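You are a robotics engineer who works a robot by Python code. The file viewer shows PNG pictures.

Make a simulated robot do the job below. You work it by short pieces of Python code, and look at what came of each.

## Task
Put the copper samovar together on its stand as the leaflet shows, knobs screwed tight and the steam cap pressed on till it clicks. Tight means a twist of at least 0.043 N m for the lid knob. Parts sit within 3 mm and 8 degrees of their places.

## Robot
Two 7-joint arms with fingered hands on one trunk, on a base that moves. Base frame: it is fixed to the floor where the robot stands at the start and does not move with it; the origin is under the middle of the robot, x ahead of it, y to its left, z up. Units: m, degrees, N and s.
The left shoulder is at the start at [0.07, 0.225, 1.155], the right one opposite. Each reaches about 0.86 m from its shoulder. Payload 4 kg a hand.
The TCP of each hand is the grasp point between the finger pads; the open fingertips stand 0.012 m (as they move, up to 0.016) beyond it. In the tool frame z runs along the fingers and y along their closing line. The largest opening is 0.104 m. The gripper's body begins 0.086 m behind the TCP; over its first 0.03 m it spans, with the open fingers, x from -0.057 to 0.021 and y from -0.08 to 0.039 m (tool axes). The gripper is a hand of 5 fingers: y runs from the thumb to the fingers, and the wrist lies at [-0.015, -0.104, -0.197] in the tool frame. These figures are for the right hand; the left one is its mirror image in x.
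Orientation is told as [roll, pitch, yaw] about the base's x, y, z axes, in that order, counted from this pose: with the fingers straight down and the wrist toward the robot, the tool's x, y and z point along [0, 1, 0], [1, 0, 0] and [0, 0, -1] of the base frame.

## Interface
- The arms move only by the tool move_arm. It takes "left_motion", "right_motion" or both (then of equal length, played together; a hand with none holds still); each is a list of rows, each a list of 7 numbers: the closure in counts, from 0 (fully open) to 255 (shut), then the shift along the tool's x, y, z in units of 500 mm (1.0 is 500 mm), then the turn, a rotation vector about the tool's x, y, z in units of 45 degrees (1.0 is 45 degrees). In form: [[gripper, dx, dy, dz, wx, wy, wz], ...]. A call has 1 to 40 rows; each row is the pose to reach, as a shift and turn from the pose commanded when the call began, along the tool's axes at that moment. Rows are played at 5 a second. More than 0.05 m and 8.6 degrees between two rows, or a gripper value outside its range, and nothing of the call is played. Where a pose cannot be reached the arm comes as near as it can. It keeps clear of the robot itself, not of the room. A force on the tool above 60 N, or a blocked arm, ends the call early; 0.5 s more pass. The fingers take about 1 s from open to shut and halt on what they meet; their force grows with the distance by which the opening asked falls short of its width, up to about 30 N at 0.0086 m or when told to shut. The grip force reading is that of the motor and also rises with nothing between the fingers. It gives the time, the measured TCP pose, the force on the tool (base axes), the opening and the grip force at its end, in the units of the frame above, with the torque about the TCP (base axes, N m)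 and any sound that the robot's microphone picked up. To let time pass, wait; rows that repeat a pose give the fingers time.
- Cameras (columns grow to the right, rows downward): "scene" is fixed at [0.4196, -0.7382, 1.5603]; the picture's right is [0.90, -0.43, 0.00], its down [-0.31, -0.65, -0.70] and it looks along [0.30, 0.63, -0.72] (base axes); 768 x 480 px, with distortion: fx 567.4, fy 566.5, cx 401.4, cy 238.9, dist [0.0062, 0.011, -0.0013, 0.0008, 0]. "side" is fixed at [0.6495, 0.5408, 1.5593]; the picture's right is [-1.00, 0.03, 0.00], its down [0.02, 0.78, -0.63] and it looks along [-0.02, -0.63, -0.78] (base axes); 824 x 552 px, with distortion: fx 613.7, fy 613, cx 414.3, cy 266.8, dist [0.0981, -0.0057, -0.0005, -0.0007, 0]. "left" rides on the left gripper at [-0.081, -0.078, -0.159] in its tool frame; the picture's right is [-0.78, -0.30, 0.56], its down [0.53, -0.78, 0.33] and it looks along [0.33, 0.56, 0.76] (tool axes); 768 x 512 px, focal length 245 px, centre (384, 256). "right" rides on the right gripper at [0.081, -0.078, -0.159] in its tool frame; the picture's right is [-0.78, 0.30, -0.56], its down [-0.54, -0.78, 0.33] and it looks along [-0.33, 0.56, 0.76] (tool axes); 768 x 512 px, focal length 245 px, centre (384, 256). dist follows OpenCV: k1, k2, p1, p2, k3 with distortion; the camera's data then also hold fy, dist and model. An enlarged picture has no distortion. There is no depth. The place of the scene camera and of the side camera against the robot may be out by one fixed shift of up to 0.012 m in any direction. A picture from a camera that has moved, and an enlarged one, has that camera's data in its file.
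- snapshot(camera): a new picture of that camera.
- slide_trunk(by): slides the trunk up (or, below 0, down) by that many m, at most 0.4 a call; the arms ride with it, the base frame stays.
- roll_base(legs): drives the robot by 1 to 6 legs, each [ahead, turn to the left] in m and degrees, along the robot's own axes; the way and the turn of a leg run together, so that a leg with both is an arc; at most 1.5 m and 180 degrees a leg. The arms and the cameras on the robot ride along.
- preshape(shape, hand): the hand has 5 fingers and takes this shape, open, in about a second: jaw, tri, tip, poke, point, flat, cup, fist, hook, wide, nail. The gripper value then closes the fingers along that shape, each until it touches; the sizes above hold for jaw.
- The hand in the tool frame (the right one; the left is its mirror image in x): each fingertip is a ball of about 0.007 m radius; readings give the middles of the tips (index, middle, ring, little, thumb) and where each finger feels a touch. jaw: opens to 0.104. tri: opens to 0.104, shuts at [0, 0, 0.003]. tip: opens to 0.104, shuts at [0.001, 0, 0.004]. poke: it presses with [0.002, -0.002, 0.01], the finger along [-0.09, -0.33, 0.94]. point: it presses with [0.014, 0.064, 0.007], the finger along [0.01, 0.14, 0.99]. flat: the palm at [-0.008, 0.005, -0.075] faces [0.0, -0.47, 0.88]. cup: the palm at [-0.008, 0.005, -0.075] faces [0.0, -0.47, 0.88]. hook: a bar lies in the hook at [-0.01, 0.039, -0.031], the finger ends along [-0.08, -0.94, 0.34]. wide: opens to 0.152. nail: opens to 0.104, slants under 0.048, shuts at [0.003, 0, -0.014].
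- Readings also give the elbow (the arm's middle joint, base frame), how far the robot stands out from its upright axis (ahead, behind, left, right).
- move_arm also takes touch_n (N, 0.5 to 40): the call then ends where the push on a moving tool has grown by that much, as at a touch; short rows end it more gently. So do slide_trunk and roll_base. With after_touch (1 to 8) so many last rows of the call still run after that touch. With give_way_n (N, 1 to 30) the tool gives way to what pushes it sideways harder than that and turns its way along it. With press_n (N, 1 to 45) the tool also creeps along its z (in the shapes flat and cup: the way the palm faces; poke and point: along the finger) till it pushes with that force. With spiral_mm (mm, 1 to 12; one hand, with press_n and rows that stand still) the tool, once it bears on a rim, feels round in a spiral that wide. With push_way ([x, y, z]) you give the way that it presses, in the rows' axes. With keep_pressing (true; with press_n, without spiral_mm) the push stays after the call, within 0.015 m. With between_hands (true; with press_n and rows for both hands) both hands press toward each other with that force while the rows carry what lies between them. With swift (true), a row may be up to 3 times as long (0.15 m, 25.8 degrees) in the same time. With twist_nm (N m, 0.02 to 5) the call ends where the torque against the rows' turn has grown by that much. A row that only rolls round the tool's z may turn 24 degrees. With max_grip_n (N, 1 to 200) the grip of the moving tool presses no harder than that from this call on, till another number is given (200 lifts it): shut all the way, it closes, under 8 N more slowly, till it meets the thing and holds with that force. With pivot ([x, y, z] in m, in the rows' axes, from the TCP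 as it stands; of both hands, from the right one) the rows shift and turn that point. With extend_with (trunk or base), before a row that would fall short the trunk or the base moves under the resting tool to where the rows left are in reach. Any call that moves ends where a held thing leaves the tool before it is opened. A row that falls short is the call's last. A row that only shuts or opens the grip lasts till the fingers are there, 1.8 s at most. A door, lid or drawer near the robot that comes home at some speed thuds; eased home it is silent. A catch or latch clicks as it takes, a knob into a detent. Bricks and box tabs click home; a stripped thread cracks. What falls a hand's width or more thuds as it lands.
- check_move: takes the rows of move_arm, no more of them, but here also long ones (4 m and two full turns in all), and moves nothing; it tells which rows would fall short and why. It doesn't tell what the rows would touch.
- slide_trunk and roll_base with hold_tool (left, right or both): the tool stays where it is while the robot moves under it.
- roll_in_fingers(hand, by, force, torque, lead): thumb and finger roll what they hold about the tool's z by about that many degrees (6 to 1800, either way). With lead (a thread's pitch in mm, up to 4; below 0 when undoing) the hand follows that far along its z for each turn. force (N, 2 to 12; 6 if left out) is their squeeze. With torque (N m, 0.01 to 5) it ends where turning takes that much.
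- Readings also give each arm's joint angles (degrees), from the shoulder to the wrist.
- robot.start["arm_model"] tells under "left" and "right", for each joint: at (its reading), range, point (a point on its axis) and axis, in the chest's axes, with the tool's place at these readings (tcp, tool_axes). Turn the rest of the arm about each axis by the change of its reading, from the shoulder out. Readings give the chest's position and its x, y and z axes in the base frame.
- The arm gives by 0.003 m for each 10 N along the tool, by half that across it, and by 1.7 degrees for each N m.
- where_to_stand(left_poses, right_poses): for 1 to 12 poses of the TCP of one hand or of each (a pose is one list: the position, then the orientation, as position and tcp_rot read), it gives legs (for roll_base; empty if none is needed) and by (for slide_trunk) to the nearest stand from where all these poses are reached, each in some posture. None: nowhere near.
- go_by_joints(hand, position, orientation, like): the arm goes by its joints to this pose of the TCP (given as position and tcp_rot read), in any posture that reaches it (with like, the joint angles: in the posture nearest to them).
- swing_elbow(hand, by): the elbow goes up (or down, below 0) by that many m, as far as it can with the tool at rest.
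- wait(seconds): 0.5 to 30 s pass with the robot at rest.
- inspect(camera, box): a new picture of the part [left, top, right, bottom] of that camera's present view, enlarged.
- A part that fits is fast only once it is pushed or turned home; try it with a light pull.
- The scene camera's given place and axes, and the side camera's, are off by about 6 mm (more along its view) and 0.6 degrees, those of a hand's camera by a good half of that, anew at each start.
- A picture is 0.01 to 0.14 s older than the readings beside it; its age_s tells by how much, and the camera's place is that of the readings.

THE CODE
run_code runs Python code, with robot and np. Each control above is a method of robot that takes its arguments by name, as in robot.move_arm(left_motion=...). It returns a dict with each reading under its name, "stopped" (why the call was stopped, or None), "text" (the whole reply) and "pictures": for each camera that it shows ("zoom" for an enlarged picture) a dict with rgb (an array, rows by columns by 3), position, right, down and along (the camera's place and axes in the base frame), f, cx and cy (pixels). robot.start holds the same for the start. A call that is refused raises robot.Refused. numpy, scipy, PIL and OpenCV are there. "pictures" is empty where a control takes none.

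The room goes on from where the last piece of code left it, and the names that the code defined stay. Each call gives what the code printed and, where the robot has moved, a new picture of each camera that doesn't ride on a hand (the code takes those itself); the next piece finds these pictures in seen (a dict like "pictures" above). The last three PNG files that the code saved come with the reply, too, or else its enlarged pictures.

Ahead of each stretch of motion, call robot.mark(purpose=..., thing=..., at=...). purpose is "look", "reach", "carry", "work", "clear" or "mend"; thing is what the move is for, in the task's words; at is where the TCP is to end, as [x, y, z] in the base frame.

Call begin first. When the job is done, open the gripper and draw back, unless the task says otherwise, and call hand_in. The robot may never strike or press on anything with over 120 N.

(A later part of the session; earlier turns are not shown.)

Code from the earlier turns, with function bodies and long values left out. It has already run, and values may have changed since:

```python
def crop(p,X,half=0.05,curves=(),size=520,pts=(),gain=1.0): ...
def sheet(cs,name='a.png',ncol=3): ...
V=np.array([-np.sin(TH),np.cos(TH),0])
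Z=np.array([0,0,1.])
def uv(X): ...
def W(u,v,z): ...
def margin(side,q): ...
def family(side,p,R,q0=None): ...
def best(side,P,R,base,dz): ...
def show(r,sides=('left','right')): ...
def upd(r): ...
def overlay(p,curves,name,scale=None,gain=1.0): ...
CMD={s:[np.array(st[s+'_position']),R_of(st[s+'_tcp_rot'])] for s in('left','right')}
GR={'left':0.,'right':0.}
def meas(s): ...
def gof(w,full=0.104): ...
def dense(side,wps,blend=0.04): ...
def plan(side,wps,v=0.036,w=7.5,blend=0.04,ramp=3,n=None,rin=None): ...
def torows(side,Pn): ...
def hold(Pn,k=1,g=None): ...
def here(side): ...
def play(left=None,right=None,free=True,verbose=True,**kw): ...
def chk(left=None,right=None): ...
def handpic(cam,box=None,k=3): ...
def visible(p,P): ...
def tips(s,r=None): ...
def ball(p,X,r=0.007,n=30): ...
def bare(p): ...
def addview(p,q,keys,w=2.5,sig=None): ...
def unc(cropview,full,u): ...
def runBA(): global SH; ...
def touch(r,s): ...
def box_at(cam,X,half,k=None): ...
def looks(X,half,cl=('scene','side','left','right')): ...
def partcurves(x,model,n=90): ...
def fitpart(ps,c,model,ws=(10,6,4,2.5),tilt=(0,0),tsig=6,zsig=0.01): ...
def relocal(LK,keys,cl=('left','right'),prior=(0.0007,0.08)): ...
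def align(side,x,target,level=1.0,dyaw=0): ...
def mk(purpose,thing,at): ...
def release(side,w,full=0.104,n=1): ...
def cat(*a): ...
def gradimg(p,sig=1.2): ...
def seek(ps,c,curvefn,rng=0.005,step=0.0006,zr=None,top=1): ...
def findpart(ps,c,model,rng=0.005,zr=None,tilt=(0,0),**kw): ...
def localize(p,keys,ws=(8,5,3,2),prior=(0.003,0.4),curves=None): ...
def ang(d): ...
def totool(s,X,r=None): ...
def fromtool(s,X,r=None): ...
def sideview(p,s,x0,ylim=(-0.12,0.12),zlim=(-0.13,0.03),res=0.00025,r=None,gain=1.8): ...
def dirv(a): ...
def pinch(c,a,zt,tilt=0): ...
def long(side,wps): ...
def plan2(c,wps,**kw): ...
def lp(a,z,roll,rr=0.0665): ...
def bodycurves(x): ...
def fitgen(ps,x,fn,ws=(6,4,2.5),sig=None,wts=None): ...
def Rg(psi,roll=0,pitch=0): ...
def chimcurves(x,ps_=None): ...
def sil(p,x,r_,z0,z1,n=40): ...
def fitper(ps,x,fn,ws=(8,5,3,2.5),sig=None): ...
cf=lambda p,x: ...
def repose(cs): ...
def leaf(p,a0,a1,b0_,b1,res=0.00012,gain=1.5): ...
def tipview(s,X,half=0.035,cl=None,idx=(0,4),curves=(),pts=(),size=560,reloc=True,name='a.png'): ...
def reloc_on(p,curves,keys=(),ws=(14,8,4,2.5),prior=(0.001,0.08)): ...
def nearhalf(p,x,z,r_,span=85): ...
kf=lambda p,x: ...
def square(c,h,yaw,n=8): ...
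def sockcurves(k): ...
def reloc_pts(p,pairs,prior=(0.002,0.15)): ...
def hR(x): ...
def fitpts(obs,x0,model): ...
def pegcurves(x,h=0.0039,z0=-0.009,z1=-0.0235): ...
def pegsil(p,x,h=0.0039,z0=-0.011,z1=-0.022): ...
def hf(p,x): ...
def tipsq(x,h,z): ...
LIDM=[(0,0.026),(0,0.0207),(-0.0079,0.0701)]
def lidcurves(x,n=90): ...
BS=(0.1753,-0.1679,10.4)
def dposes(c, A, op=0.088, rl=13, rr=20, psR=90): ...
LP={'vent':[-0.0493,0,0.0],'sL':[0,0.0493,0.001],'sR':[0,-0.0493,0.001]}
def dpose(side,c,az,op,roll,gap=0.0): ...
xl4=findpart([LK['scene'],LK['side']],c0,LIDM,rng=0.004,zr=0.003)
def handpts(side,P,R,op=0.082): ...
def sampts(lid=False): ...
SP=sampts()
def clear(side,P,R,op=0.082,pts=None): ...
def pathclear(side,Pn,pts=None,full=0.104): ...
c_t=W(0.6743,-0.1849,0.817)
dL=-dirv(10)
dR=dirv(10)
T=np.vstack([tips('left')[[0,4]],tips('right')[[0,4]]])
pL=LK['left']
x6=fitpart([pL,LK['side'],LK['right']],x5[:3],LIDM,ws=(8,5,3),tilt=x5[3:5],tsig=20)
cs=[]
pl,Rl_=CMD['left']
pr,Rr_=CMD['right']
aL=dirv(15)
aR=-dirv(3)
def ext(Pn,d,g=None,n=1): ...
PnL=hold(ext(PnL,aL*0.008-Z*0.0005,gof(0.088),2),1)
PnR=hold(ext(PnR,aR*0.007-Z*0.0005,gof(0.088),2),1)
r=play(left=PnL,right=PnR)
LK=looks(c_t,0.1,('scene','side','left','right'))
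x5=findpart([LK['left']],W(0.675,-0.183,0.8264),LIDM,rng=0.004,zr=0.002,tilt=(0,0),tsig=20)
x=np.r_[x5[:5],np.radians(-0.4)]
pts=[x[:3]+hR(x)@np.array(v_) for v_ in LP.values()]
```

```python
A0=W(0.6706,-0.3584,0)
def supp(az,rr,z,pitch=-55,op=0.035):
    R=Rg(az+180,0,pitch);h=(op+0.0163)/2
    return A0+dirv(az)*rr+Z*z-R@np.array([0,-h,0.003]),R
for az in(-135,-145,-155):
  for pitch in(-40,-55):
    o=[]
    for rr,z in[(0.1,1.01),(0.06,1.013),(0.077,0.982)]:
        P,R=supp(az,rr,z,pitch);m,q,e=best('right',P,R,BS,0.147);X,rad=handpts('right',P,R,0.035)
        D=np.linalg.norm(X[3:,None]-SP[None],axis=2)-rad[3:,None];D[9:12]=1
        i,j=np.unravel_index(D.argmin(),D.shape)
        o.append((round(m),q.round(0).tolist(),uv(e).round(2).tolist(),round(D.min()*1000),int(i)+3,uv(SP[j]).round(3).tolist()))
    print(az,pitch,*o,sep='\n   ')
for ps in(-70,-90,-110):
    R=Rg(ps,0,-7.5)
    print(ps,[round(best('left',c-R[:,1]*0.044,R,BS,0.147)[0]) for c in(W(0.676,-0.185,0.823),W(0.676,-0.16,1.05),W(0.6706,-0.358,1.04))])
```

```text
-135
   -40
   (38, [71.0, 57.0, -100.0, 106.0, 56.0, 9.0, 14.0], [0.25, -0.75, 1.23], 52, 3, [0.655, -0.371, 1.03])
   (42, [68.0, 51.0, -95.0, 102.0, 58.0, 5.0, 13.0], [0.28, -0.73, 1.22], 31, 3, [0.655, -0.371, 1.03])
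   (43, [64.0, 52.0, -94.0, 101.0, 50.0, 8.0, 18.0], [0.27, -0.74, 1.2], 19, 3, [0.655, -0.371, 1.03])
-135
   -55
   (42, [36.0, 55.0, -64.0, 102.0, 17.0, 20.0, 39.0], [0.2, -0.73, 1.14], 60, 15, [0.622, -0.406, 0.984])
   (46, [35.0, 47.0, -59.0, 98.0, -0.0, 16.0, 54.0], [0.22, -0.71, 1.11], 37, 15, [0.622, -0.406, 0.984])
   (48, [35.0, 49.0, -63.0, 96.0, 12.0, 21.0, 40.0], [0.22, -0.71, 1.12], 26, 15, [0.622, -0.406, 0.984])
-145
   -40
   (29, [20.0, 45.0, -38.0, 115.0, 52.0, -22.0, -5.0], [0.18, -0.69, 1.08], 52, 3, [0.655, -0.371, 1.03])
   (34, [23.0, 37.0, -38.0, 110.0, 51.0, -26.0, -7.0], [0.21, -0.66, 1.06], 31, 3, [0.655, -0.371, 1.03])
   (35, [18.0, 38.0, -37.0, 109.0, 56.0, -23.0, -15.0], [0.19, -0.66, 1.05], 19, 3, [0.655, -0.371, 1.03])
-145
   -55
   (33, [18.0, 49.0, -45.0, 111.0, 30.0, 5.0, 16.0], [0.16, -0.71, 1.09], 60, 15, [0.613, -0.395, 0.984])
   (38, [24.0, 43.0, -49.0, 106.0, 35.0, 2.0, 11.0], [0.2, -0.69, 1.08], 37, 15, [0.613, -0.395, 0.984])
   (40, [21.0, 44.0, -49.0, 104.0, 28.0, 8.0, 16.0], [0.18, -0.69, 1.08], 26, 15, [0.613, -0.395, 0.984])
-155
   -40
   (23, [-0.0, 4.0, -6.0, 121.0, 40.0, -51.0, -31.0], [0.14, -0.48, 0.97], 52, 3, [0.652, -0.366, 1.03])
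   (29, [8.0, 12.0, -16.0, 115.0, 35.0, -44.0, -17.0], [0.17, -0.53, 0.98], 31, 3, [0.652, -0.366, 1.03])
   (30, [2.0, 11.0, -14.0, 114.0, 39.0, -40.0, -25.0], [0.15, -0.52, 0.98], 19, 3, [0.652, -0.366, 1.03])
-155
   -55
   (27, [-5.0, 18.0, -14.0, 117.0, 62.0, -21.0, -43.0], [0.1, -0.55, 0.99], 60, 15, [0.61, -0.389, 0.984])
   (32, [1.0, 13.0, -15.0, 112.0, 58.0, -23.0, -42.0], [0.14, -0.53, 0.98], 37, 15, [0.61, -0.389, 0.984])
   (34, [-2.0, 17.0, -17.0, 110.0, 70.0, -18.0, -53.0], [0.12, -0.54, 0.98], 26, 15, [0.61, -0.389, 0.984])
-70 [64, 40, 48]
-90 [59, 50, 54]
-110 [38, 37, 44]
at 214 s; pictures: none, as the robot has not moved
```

```python
AZ=-140;PIT=-50
Pw,Rw=supp(AZ,0.135,1.008,PIT)
pr,Rr_=CMD['right'];pl,Rl_=CMD['left']
PnR=plan('right',[(pr+W(-0.012,0.002,0.045),None,None),(W(0.52,-0.19,0.95),Rg(85,-15,-5),None),(W(0.475,-0.37,1.02),Rg(58,-5,-30),gof(0.05)),(Pw,Rw,gof(0.035))],blend=0.04)
Rg1=Rg(-90,0,-7.5)
lc=W(0.6762,-0.1851,0.8264)
Pg1=lc+V*0.0440;Pg1[2]=0.8250
PnL=plan('left',[(pl+Z*0.035+dirv(15)*0.003,None,None),(Pg1+Z*0.075,Rg1,None)],blend=0.02,n=len(PnR)-4)
print(len(PnR),pathclear('right',PnR));chk(left=PnL,right=PnR)
mk('mend','lid',Pg1)
r=play(left=PnL,right=PnR)
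r=upd(robot.preshape(shape='tri',hand='left'));GR['left']=0
LK=looks(lc,0.085,('scene','side','left'))
x5=findpart([LK['scene'],LK['side']],lc,LIDM,rng=0.003,zr=0.001)
x=np.r_[x5[:5],np.radians(-7)]
pts=[x[:3]+hR(x)@np.array(v_) for v_ in LP.values()]
sheet([crop(p,lc,0.08,partcurves(x5,LIDM),size=700,gain=1.6,pts=pts) for p in(LK['scene'],LK['left'])],'a.png',2)
```

```text
17 [np.float64(31.2), np.float64(35.3), np.float64(48.1), np.float64(60.0), np.float64(71.0), np.float64(87.5), np.float64(91.3), np.float64(81.6), np.float64(79.5), np.float64(86.5), np.float64(94.4), np.float64(91.7), np.float64(83.7), np.float64(72.7), np.float64(66.5), np.float64(64.7), np.float64(63.4)]
check 17 rows: every row is in reach
left fingertips at the last pose, as now bent (base frame): [[0.699, 0.072, 0.902], [0.685, 0.132, 0.946], [0.698, 0.141, 0.954], [0.709, 0.147, 0.961], [0.662, 0.167, 0.89]]
right fingertips at the last pose, as now bent (base frame): [[0.715, -0.16, 1.065], [0.687, -0.231, 1.058], [0.696, -0.247, 1.062], [0.704, -0.257, 1.066], [0.683, -0.217, 0.987]]
left meas-target mm(uvz) [-0.5  1.8  1. ] deg [ 0.1 -0.  -0.1]
right meas-target mm(uvz) [ 0.   0.4 -0.7] deg [0.1  0.08 0.05]
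t 217.6 stopped: None
  left uv [ 0.6757 -0.1393  0.901 ] rot [0.0, -7.4, -68.4] F [-0.9, 1.0, 0.4] T [0.02, 0.02, 0.01] open 0.0865 gf 0.0 q [85.0, 43.5, -124.1, 77.1, -23.3, 34.5, 87.4] elb [0.5  0.15 1.27]
  right uv [ 0.5781 -0.4356  1.0289] rot [0.2, -50.0, 61.6] F [-0.6, -0.1, -0.5] T [0.03, 0.0, 0.0] open 0.031 gf 0.1 q [8.0, 46.0, -27.0, 111.0, 114.6, -19.2, -70.0] elb [ 0.13 -0.69  1.07]
  >> ["left joints allow a turn about the tool's z of: [350.0, -210.0]", "right joints allow a turn about the tool's z of: [70.0, -280.0]"]
fit uvz [ 0.6766 -0.1847  0.8266] tilt about u,v deg [-0.09  0.2 ] inl 0.86 429
at 218 s; pictures: scene, side, a.png
```

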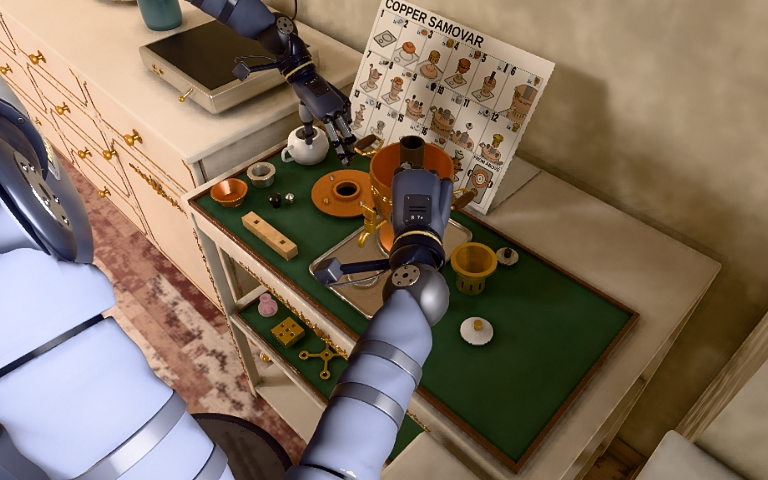

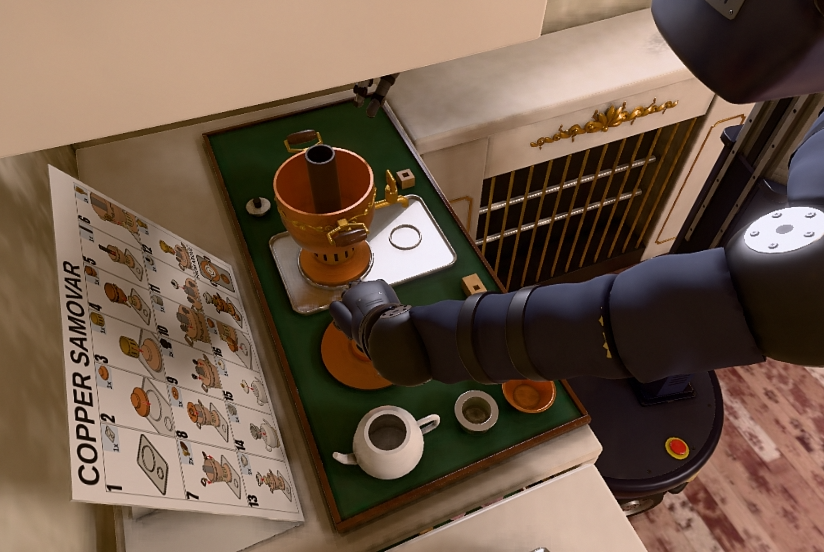

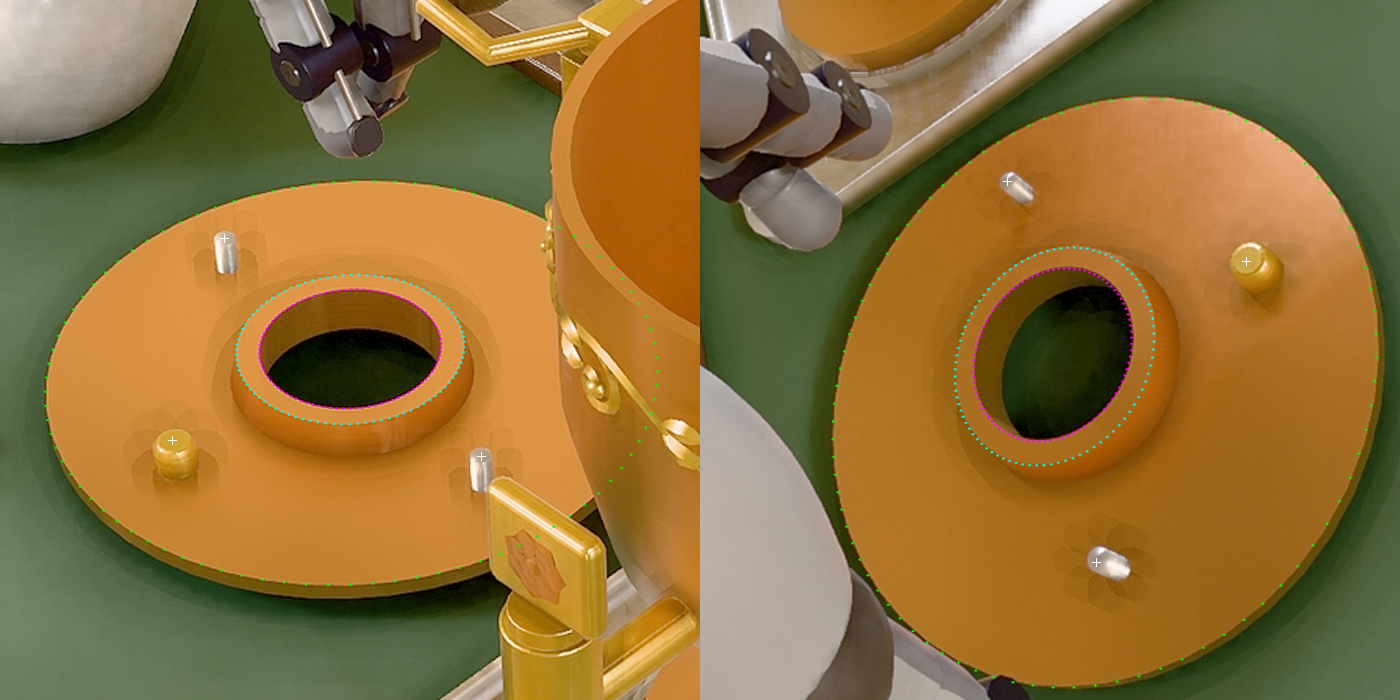

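```python
lc=x5[:3].copy();lc[2]=0.8264
Pg1=lc+V*0.0432;Pg1[2]=0.8245
mk('reach','lid',Pg1)
g=gof(0.060)
Pn=plan('left',[(Pg1+Z*0.04,Rg1,g),(Pg1+Z*0.0135,Rg1,g)],ramp=2,blend=0.005,v=0.02)
print(len(Pn))
r=play(left=Pn)
LK,cs=tipview('left',lc+V*0.04,half=0.06,cl=('scene','left'),idx=(0,1,4),curves=partcurves(x5,LIDM),size=760)
print(np.array([uv(t-lc) for t in tips('left')[[0,1,4]]]).round(4))
```

```text
6
left meas-target mm(uvz) [0.7 0.4 0.1] deg [ 0.1 -0.  -0.1]
t 220.2 stopped: None
  left uv [ 0.6772 -0.1411  0.8381] rot [0.0, -7.4, -68.4] F [0.4, -0.2, 0.8] T [-0.01, 0.01, 0.01] open 0.0532 gf 0.0 q [74.3, 39.3, -119.3, 67.1, -21.0, 35.4, 80.2] elb [0.5  0.13 1.22]
  >> ["left joints allow a turn about the tool's z of: [270.0, -220.0]"]
[[-0.0076  0.0082  0.0114]
 [ 0.0098  0.0099  0.0119]
 [ 0.0002  0.0748  0.0039]]
at 220 s; pictures: scene, side, a.png
```

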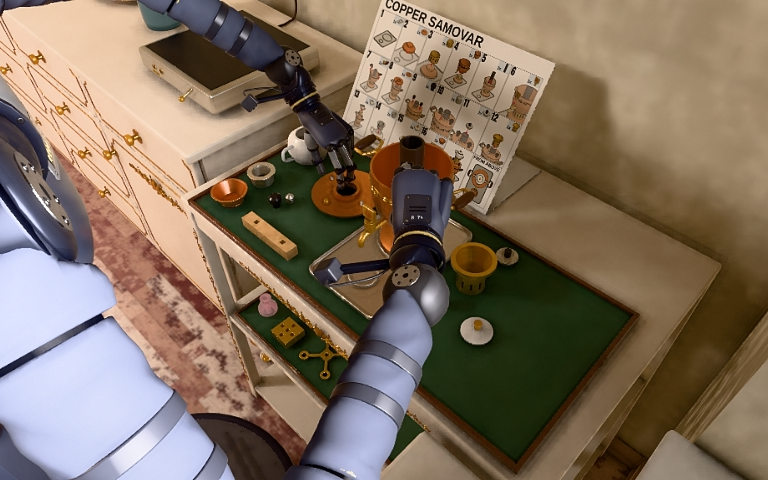

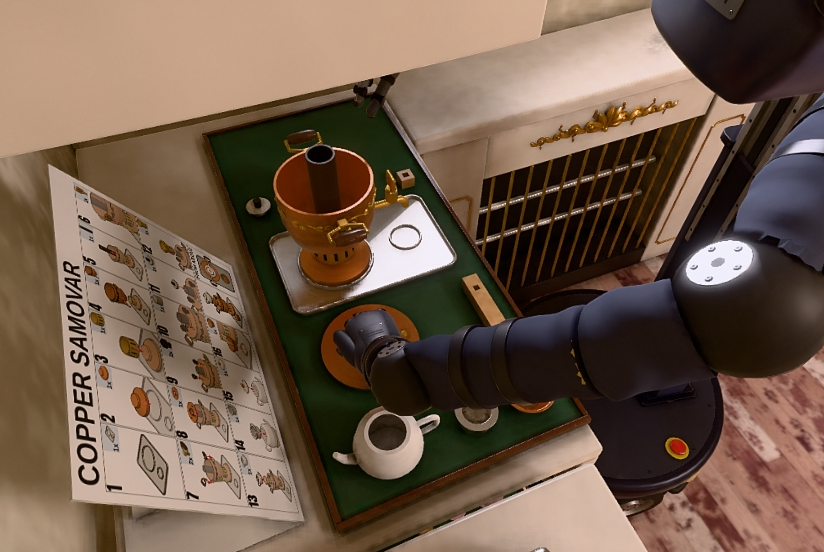

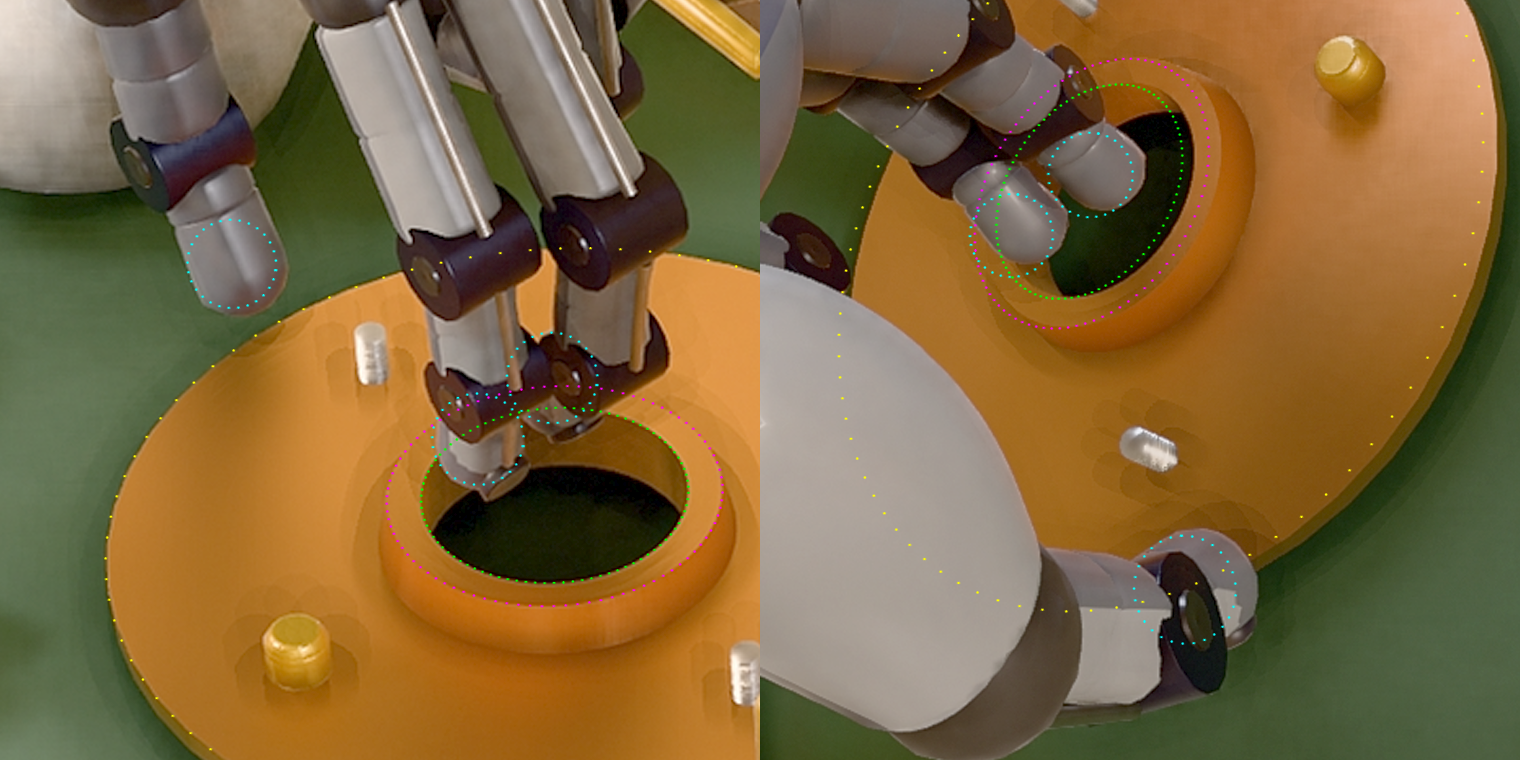

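```python
rr_=robot.check_move(left_motion=[[GR['left'],0,0,0,0,0,0]]);print(rr_['text'])
LK,cs=tipview('left',lc+V*0.04,half=0.06,cl=('scene','left'),idx=(0,1,4),curves=partcurves(x5,LIDM),size=760)
```

```text
every row is in reach
left fingertips at the last pose, as now bent (base frame): [[0.687, 0.082, 0.838], [0.703, 0.088, 0.838], [0.699, 0.141, 0.891], [0.709, 0.146, 0.898], [0.668, 0.151, 0.83]]
at 220 s; pictures: scene, side, a.png
```

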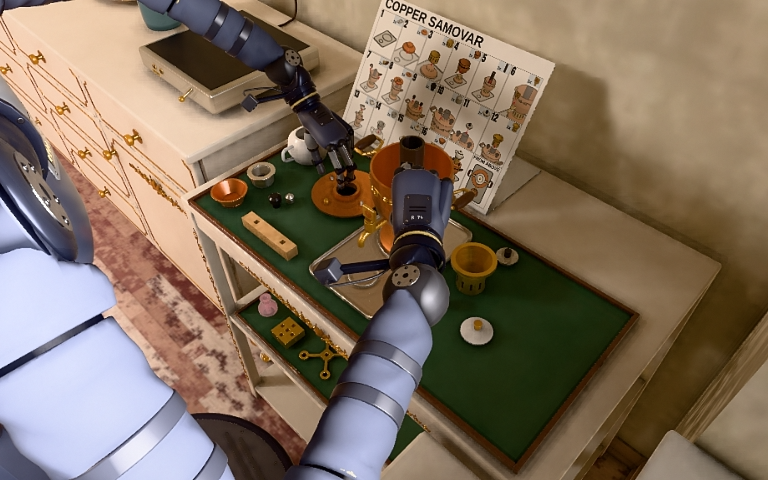

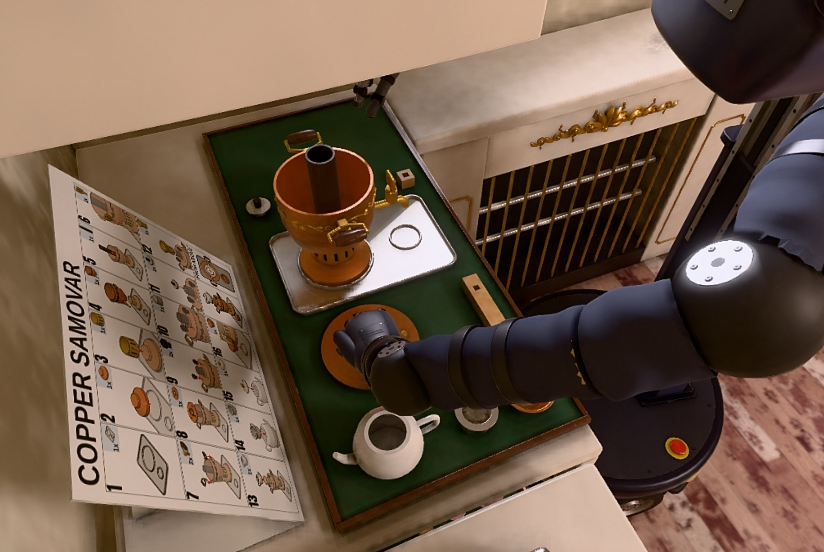

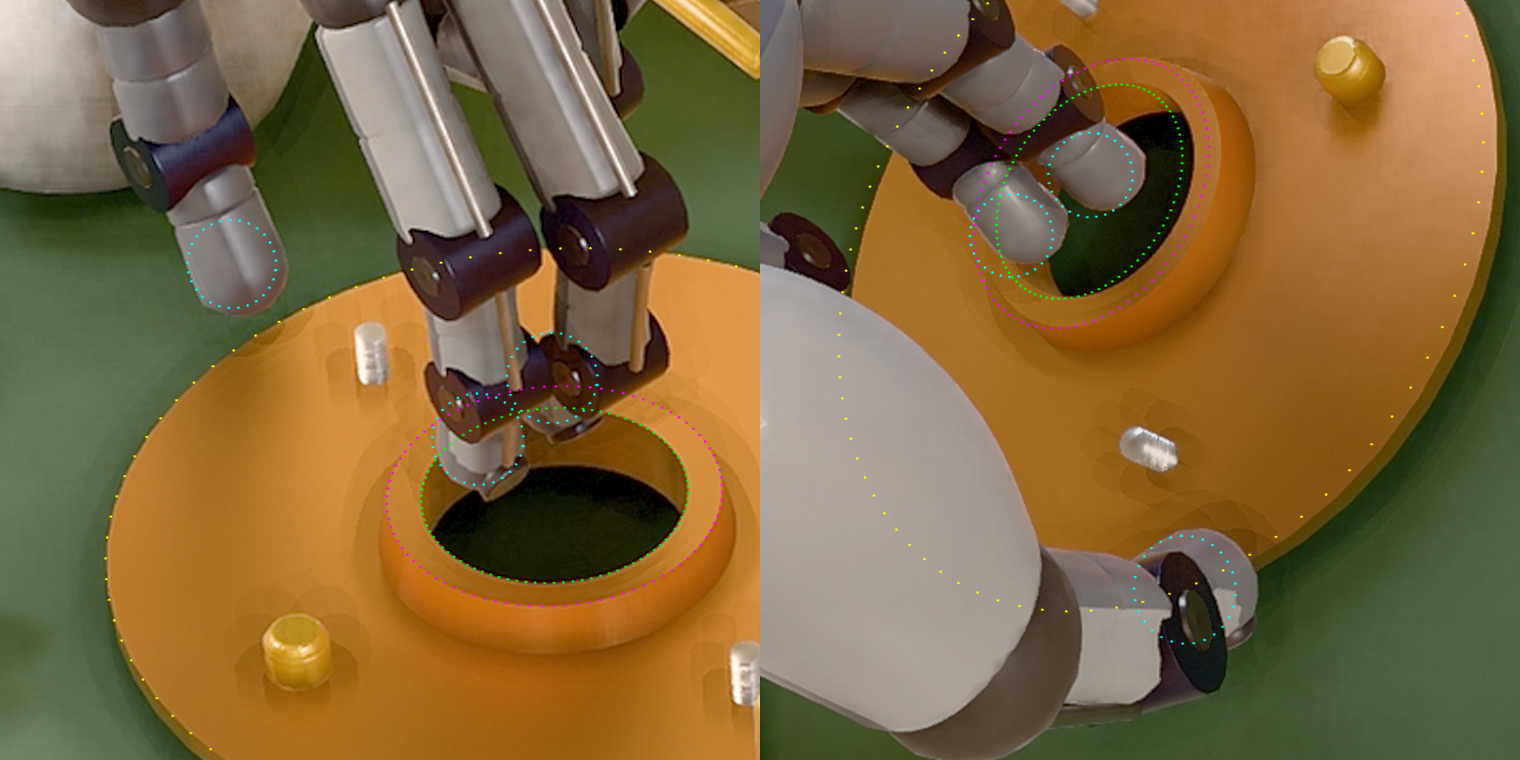

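```python
p,R=CMD['left'];g=gof(0.062)
Pn=plan('left',[(Pg1+Z*0.011+V*0.0004,Rg1,None)],n=2,ramp=0);Pn[:,6]=g
r=play(left=hold(Pn,1))
T=np.array([uv(t-lc) for t in tips('left')[[0,1,4]]]);print(T.round(4))
if T[2,1]>0.079 and np.hypot(T[:2,0],T[:2,1]).max()<0.0128:
    Pn=hold(plan('left',[(Pg1+V*0.0004-Z*0.0002,Rg1,None)],n=3,ramp=1),2)
    r=play(left=Pn,free=False);touch(r,'left')
    T=np.array([uv(t-lc) for t in tips('left')[[0,1,4]]]);print(T.round(4))
LK,cs=tipview('left',lc+V*0.04,half=0.06,cl=('scene','left'),idx=(0,1,4),curves=partcurves(x5,LIDM),size=760)
```

```text
left meas-target mm(uvz) [ 1.7 -0.7 -0.1] deg [ 0.1 -0.  -0.1]
t 221.0 stopped: None
  left uv [ 0.6782 -0.1418  0.8354] rot [0.0, -7.4, -68.4] F [0.0, 1.2, 1.2] T [0.0, 0.06, 0.02] open 0.0611 gf 0.2 q [74.0, 39.1, -119.1, 66.7, -20.9, 35.4, 80.0] elb [0.5  0.13 1.22]
  >> ["left joints allow a turn about the tool's z of: [270.0, -220.0]"]
[[-0.0066  0.0042  0.0094]
 [ 0.0101  0.0038  0.0099]
 [ 0.0018  0.0812  0.0012]]
left meas-target mm(uvz) [-0.  -1.1  0.4] deg [ 0.2 -0.  -0.1]
t 222.1 stopped: None
  left uv [ 0.6766 -0.1422  0.8247] rot [0.0, -7.3, -68.4] F [0.0, -0.7, 2.7] T [0.11, 0.06, -0.01] open 0.0611 gf 0.1 q [72.3, 38.3, -118.4, 64.8, -20.6, 35.6, 78.8] elb [0.5  0.12 1.21]
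  >> ["left joints allow a turn about the tool's z of: [80.0, -220.0]"]
   left_mean force: [-0.15, -0.55, 2.42]
   left_fingertips: [[-0.0082, 0.0384, 0.0046], [0.0085, 0.0388, 0.0041], [0.0251, -0.0073, -0.0554], [0.0365, -0.0084, -0.062], [0.0001, -0.039, 0.0028]]
   left_touch: [-, -, -, -, [-0.0041, -0.0425, 0.011]]
[[-0.0083  0.0038 -0.0014]
 [ 0.0084  0.0034 -0.0008]
 [ 0.0002  0.0808 -0.0094]]
at 222 s; pictures: scene, side, a.png
```

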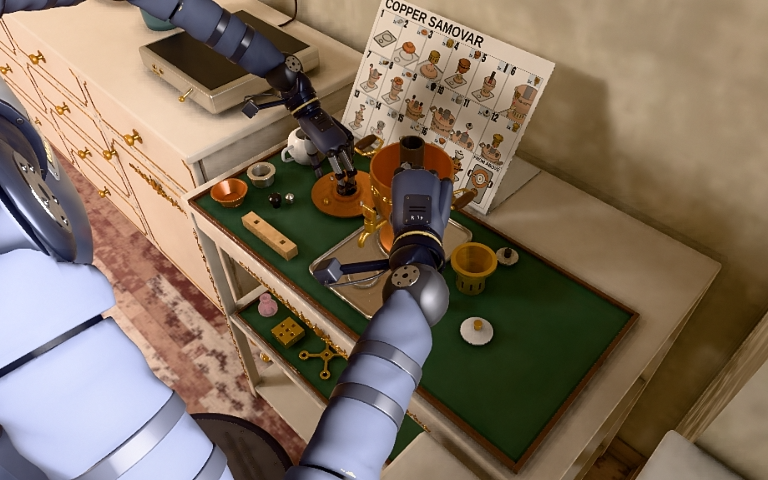

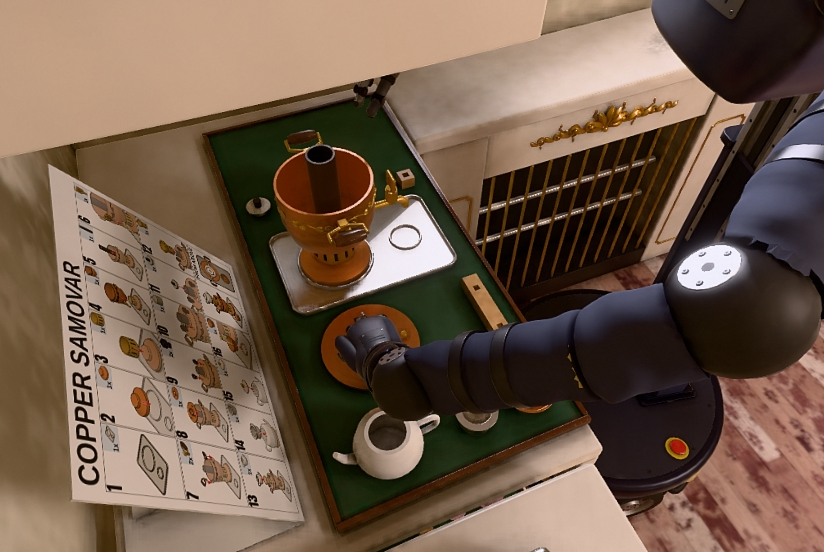

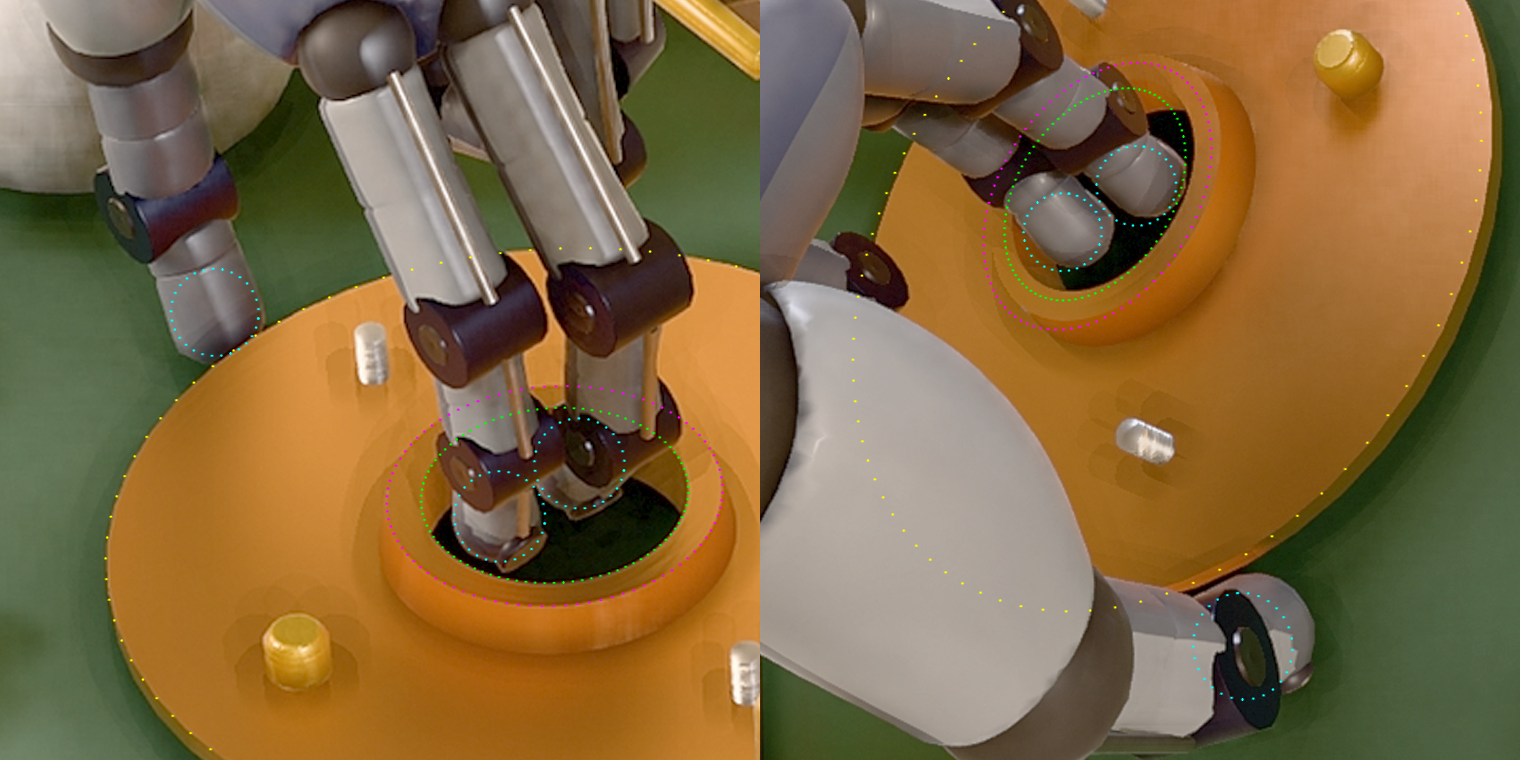

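```python
p,R=CMD['left']
Pn=plan('left',[(p-Z*0.0002+V*0.0008,Rg(-90,0,-8.2),None)],n=1,ramp=0);Pn[:,6]=255
r=play(left=hold(Pn,2),max_grip_n=18,free=False);touch(r,'left')
print(np.array([uv(t-lc) for t in tips('left')[[0,1,4]]]).round(4))
if r['left_gripper_force']>12 and not r['stopped'] and sum(isinstance(t,list) for t in r['left_touch'])>=3:
    mk('carry','lid',W(0.6706,-0.315,1.037))
    p,R=CMD['left']
    Pn=hold(plan('left',[(p+Z*0.008,None,None)],n=3,ramp=1),3)
    r=play(left=Pn);touch(r,'left')
c0=lc+Z*0.007
LK=looks(c0,0.085,('scene','side','left'))
xl3=findpart([LK['scene'],LK['side']],c0,LIDM,rng=0.003,zr=0.004)
xl3l=findpart([LK['left']],xl3[:3],LIDM,rng=0.003,zr=0.002)
print('lid in tool',(totool('left',xl3[:3])*1000).round(1),(totool('left',xl3l[:3])*1000).round(1))
print(np.array([uv(t-xl3[:3]) for t in tips('left')[[0,1,4]]]).round(4))
sheet([crop(p,c0,0.08,partcurves(xl3,LIDM),size=760,gain=1.6) for p in(LK['scene'],LK['left'])],'a.png',2)
```

```text
left meas-target mm(uvz) [-0.1  1.1  1.7] deg [ 0.3  -0.1   0.01]
t 223.2 stopped: None
  left uv [ 0.6765 -0.1392  0.8258] rot [0.1, -7.9, -68.3] F [-0.5, 2.5, 3.5] T [0.14, 0.1, 0.0] open 0.0509 gf 0.0 q [71.7, 38.7, -117.5, 64.6, -20.2, 36.2, 77.9] elb [0.5  0.12 1.21]
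  >> ["left joints allow a turn about the tool's z of: [80.0, -220.0]"]
   left_mean force: [-0.4, 1.09, 3.37]
   left_fingertips: [[-0.0085, 0.0314, 0.0036], [0.009, 0.0315, 0.0037], [0.0251, -0.0073, -0.0554], [0.0365, -0.0084, -0.062], [-0.0005, -0.0342, 0.0034]]
   left_touch: [-, -, -, -, [-0.0024, -0.0386, 0.0115]]
[[-0.0086  0.0139  0.0001]
 [ 0.0089  0.0138  0.0001]
 [-0.0006  0.0789 -0.0087]]
fit uvz [ 0.6747 -0.1862  0.8292] tilt about u,v deg [-0.44  0.28] inl 0.68 439
fit uvz [ 0.6761 -0.1838  0.8265] tilt about u,v deg [-0.02 -0.04] inl 0.87 230
lid in tool [-1.8 47.   3. ] [-0.3 44.3  5.4]
[[-0.0067  0.0154 -0.0027]
 [ 0.0108  0.0153 -0.0028]
 [ 0.0013  0.0804 -0.0115]]
at 224 s; pictures: scene, side, a.png
```

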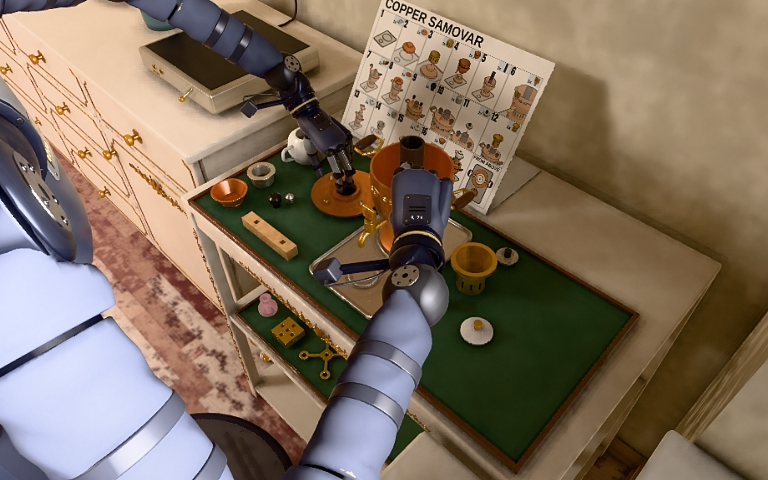

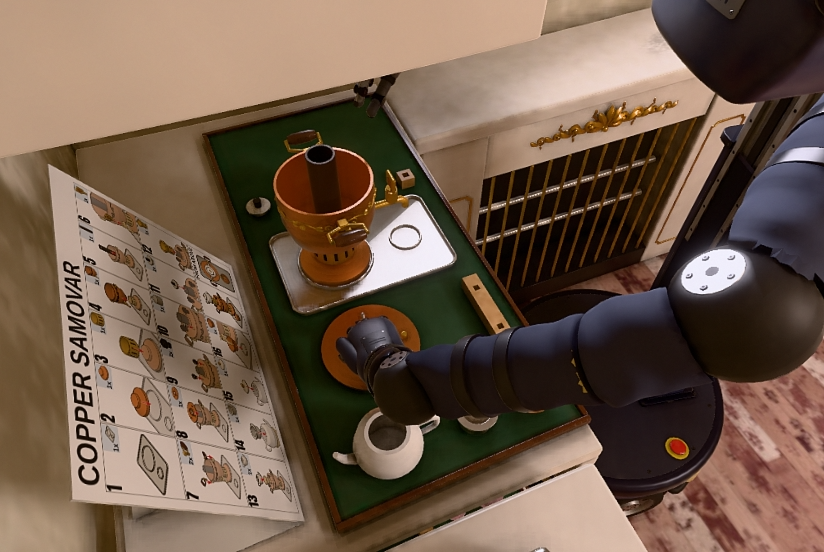

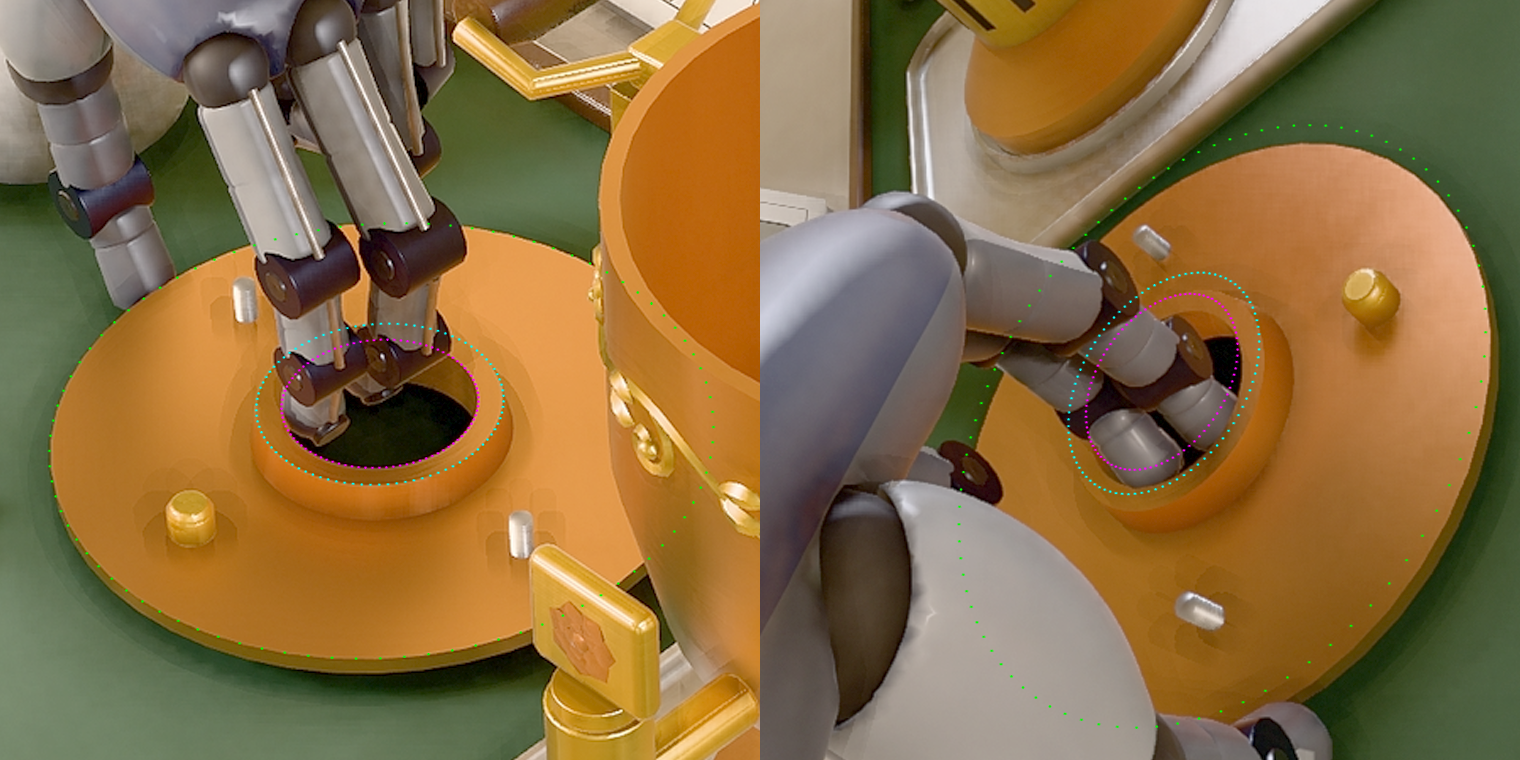

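```python
r=upd(robot.wait(seconds=0.5));show(r,['left']);touch(r,'left')
LK=looks(lc,0.085,('scene','side','left'))
xl3=findpart([LK['scene'],LK['side']],lc,LIDM,rng=0.003,zr=0.001)
print(np.array([uv(t-xl3[:3]) for t in tips('left')[[0,1,4]]]).round(4))
LK,cs=tipview('left',lc+V*0.04,half=0.05,cl=('scene','left'),idx=(0,1,4),curves=partcurves(xl3,LIDM),size=760)
```

```text
t 224.1 stopped: None
  left uv [ 0.6763 -0.1388  0.8253] rot [0.1, -7.9, -68.2] F [-0.6, 1.8, 2.4] T [0.11, 0.06, -0.01] open 0.0452 gf 17.9 q [71.7, 38.8, -117.6, 64.7, -20.2, 36.0, 77.9] elb [0.5  0.12 1.21]
   left_mean force: [-0.65, 1.76, 3.2]
   left_fingertips: [[-0.0086, 0.03, 0.0039], [0.009, 0.0287, 0.0039], [0.0248, -0.0067, -0.0593], [0.0355, -0.0079, -0.0651], [0.0003, -0.0295, 0.0028]]
   left_touch: [[-0.0093, 0.0262, 0.0033], [0.011, 0.0249, 0.0036], -, -, [0.0006, -0.0268, 0.0052]]
fit uvz [ 0.6767 -0.1836  0.8264] tilt about u,v deg [0.07 0.13] inl 0.76 434
[[-0.009   0.0145 -0.0009]
 [ 0.0086  0.0159 -0.001 ]
 [-0.0002  0.0736 -0.008 ]]
at 224 s; pictures: scene, side, a.png
```

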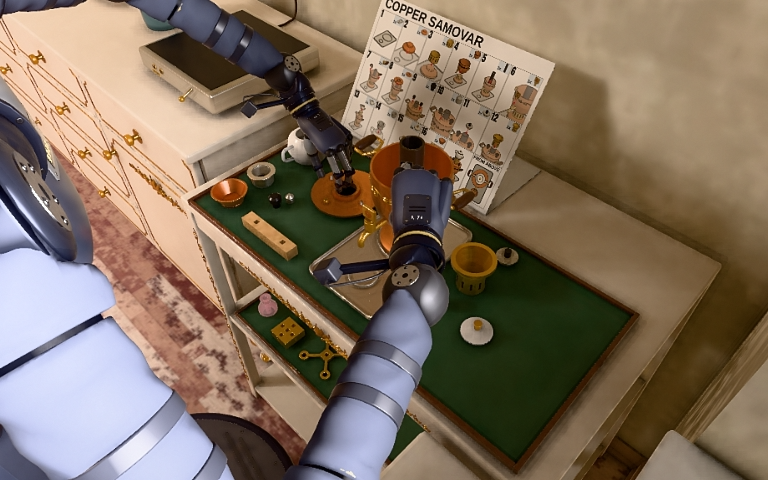

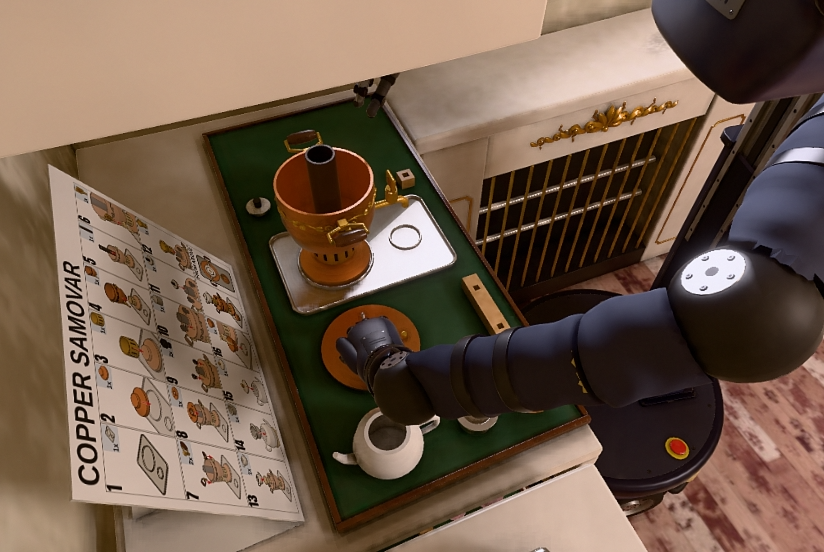

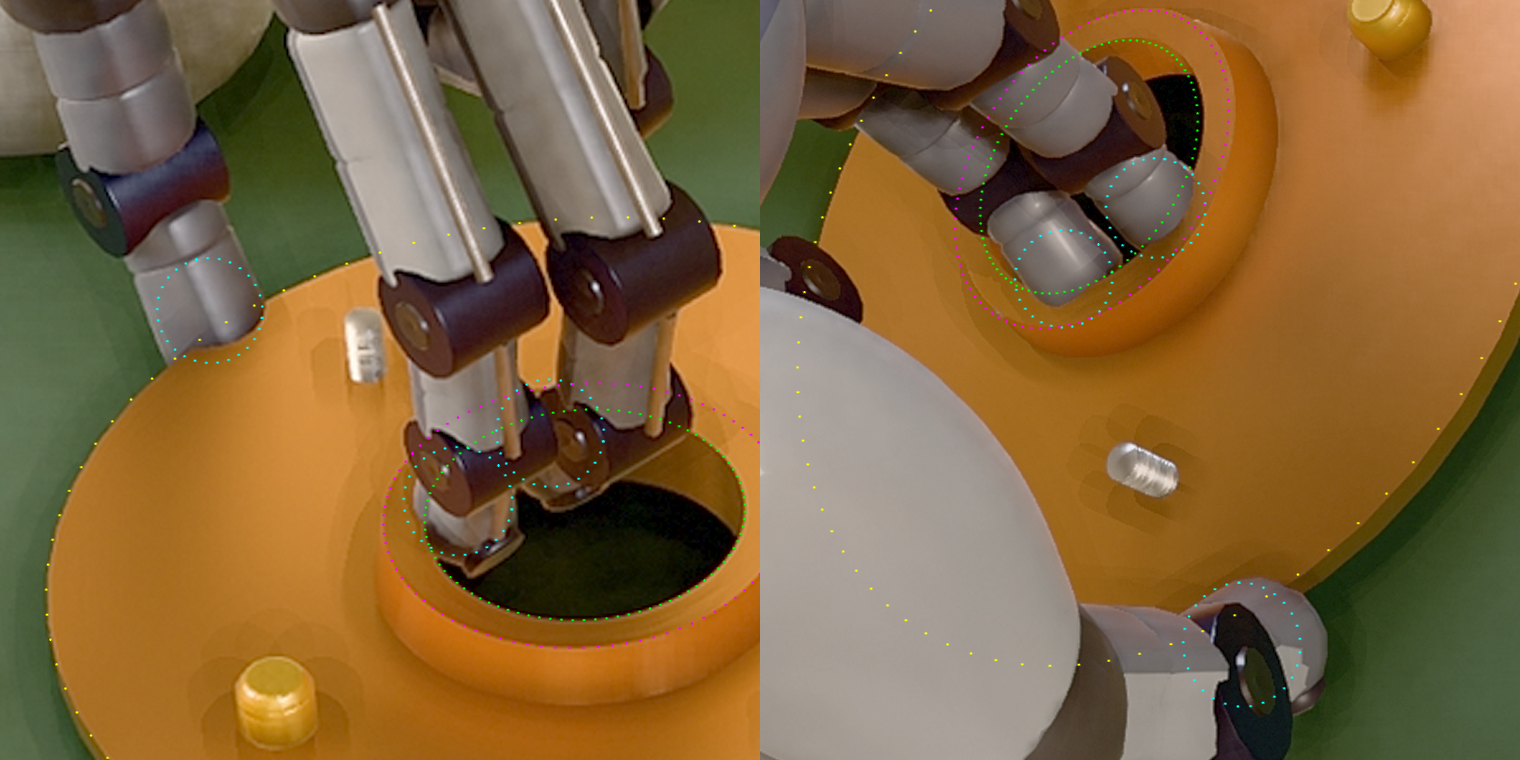

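```python
lc=xl3[:3].copy()
mk('mend','lid',W(0.6767,-0.1396,0.8240))
Pn=release('left',0.051);GR['left']=gof(0.051)
Pn=np.vstack([Pn,plan('left',[(W(0.6767,-0.1398,0.8235),Rg(-90,0,-5.6),None)],n=2,ramp=0)])
Pn=hold(Pn,1);Pn=hold(Pn,1,255);Pn=hold(Pn,2)
r=play(left=Pn,max_grip_n=22,free=False);touch(r,'left')
T=np.array([uv(t-lc) for t in tips('left')[[0,1,4]]]);print(T.round(4))
if r['left_gripper_force']>12 and not r['stopped'] and sum(isinstance(t,list) for t in r['left_touch'])>=3:
    mk('carry','lid',W(0.6706,-0.315,1.037))
    p,R=CMD['left']
    Pn=hold(plan('left',[(p+Z*0.009,None,None)],n=3,ramp=1),3)
    r=play(left=Pn);touch(r,'left')
c0=lc+Z*0.007
LK=looks(c0,0.085,('scene','side','left'))
xl3l=findpart([LK['left']],c0,LIDM,rng=0.003,zr=0.008)
xl3=findpart([LK['scene'],LK['side']],xl3l[:3],LIDM,rng=0.002,zr=0.002)
print('lid in tool',(totool('left',xl3[:3])*1000).round(1),(totool('left',xl3l[:3])*1000).round(1))
print(np.array([uv(t-xl3[:3]) for t in tips('left')[[0,1,4]]]).round(4))
sheet([crop(p,c0,0.08,partcurves(xl3,LIDM),size=760,gain=1.6) for p in(LK['scene'],LK['left'])],'a.png',2)
```

```text
left meas-target mm(uvz) [-0.6 -1.1 -0.2] deg [ 0.1  -0.2   0.12]
t 226.5 stopped: None
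  left uv [ 0.6761 -0.1409  0.8233] rot [0.2, -5.5, -68.2] F [0.4, -0.3, 0.8] T [0.08, 0.02, -0.01] open 0.0425 gf 22.1 q [73.4, 37.9, -120.1, 65.6, -21.7, 34.4, 80.6] elb [0.5  0.12 1.21]
  >> ["left joints allow a turn about the tool's z of: [70.0, -220.0]"]
   left_mean force: [0.32, -0.25, 1.21]
   left_fingertips: [[-0.0085, 0.0288, 0.0036], [0.009, 0.0287, 0.0039], [0.0251, -0.0069, -0.0596], [0.0359, -0.0068, -0.0662], [0.0003, -0.0295, 0.0028]]
   left_touch: [[-0.01, 0.0255, 0.0031], [0.0113, 0.0246, 0.0034], -, -, [0.0001, -0.025, 0.0033]]
[[-0.0091  0.0137 -0.004 ]
 [ 0.0084  0.0138 -0.0042]
 [-0.0004  0.0718 -0.0087]]
left meas-target mm(uvz) [-0.1  0.7 -1.2] deg [ 0.1  -0.2   0.02]
t 227.9 stopped: None
  left uv [ 0.6766 -0.1391  0.8313] rot [0.2, -5.5, -68.3] F [-0.3, 0.9, -2.3] T [0.07, 0.0, 0.0] open 0.0409 gf 22.0 q [74.9, 38.7, -120.8, 67.3, -22.1, 34.2, 81.7] elb [0.5  0.13 1.22]
  >> ["left joints allow a turn about the tool's z of: [280.0, -220.0]"]
   left_mean force: [-0.16, 0.14, -2.19]
   left_fingertips: [[-0.0085, 0.0288, 0.0036], [0.0065, 0.0286, 0.0042], [0.0243, -0.0035, -0.0651], [0.038, -0.0052, -0.0713], [0.0006, -0.0303, 0.0035]]
   left_touch: [[-0.01, 0.0245, 0.0044], [0.0087, 0.0248, 0.004], -, -, [0.0003, -0.0252, 0.0035]]
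fit uvz [ 0.6727 -0.1844  0.8337] tilt about u,v deg [0.45 1.17] inl 0.8 230
fit uvz [ 0.6753 -0.1838  0.8341] tilt about u,v deg [0.47 1.25] inl 0.77 462
lid in tool [-1.3 44.8  1.5] [-4.  45.3  1.9]
[[-0.0072  0.0157 -0.0037]
 [ 0.0078  0.0158 -0.0042]
 [ 0.0019  0.0745 -0.0092]]
at 228 s; pictures: scene, side, a.png
```

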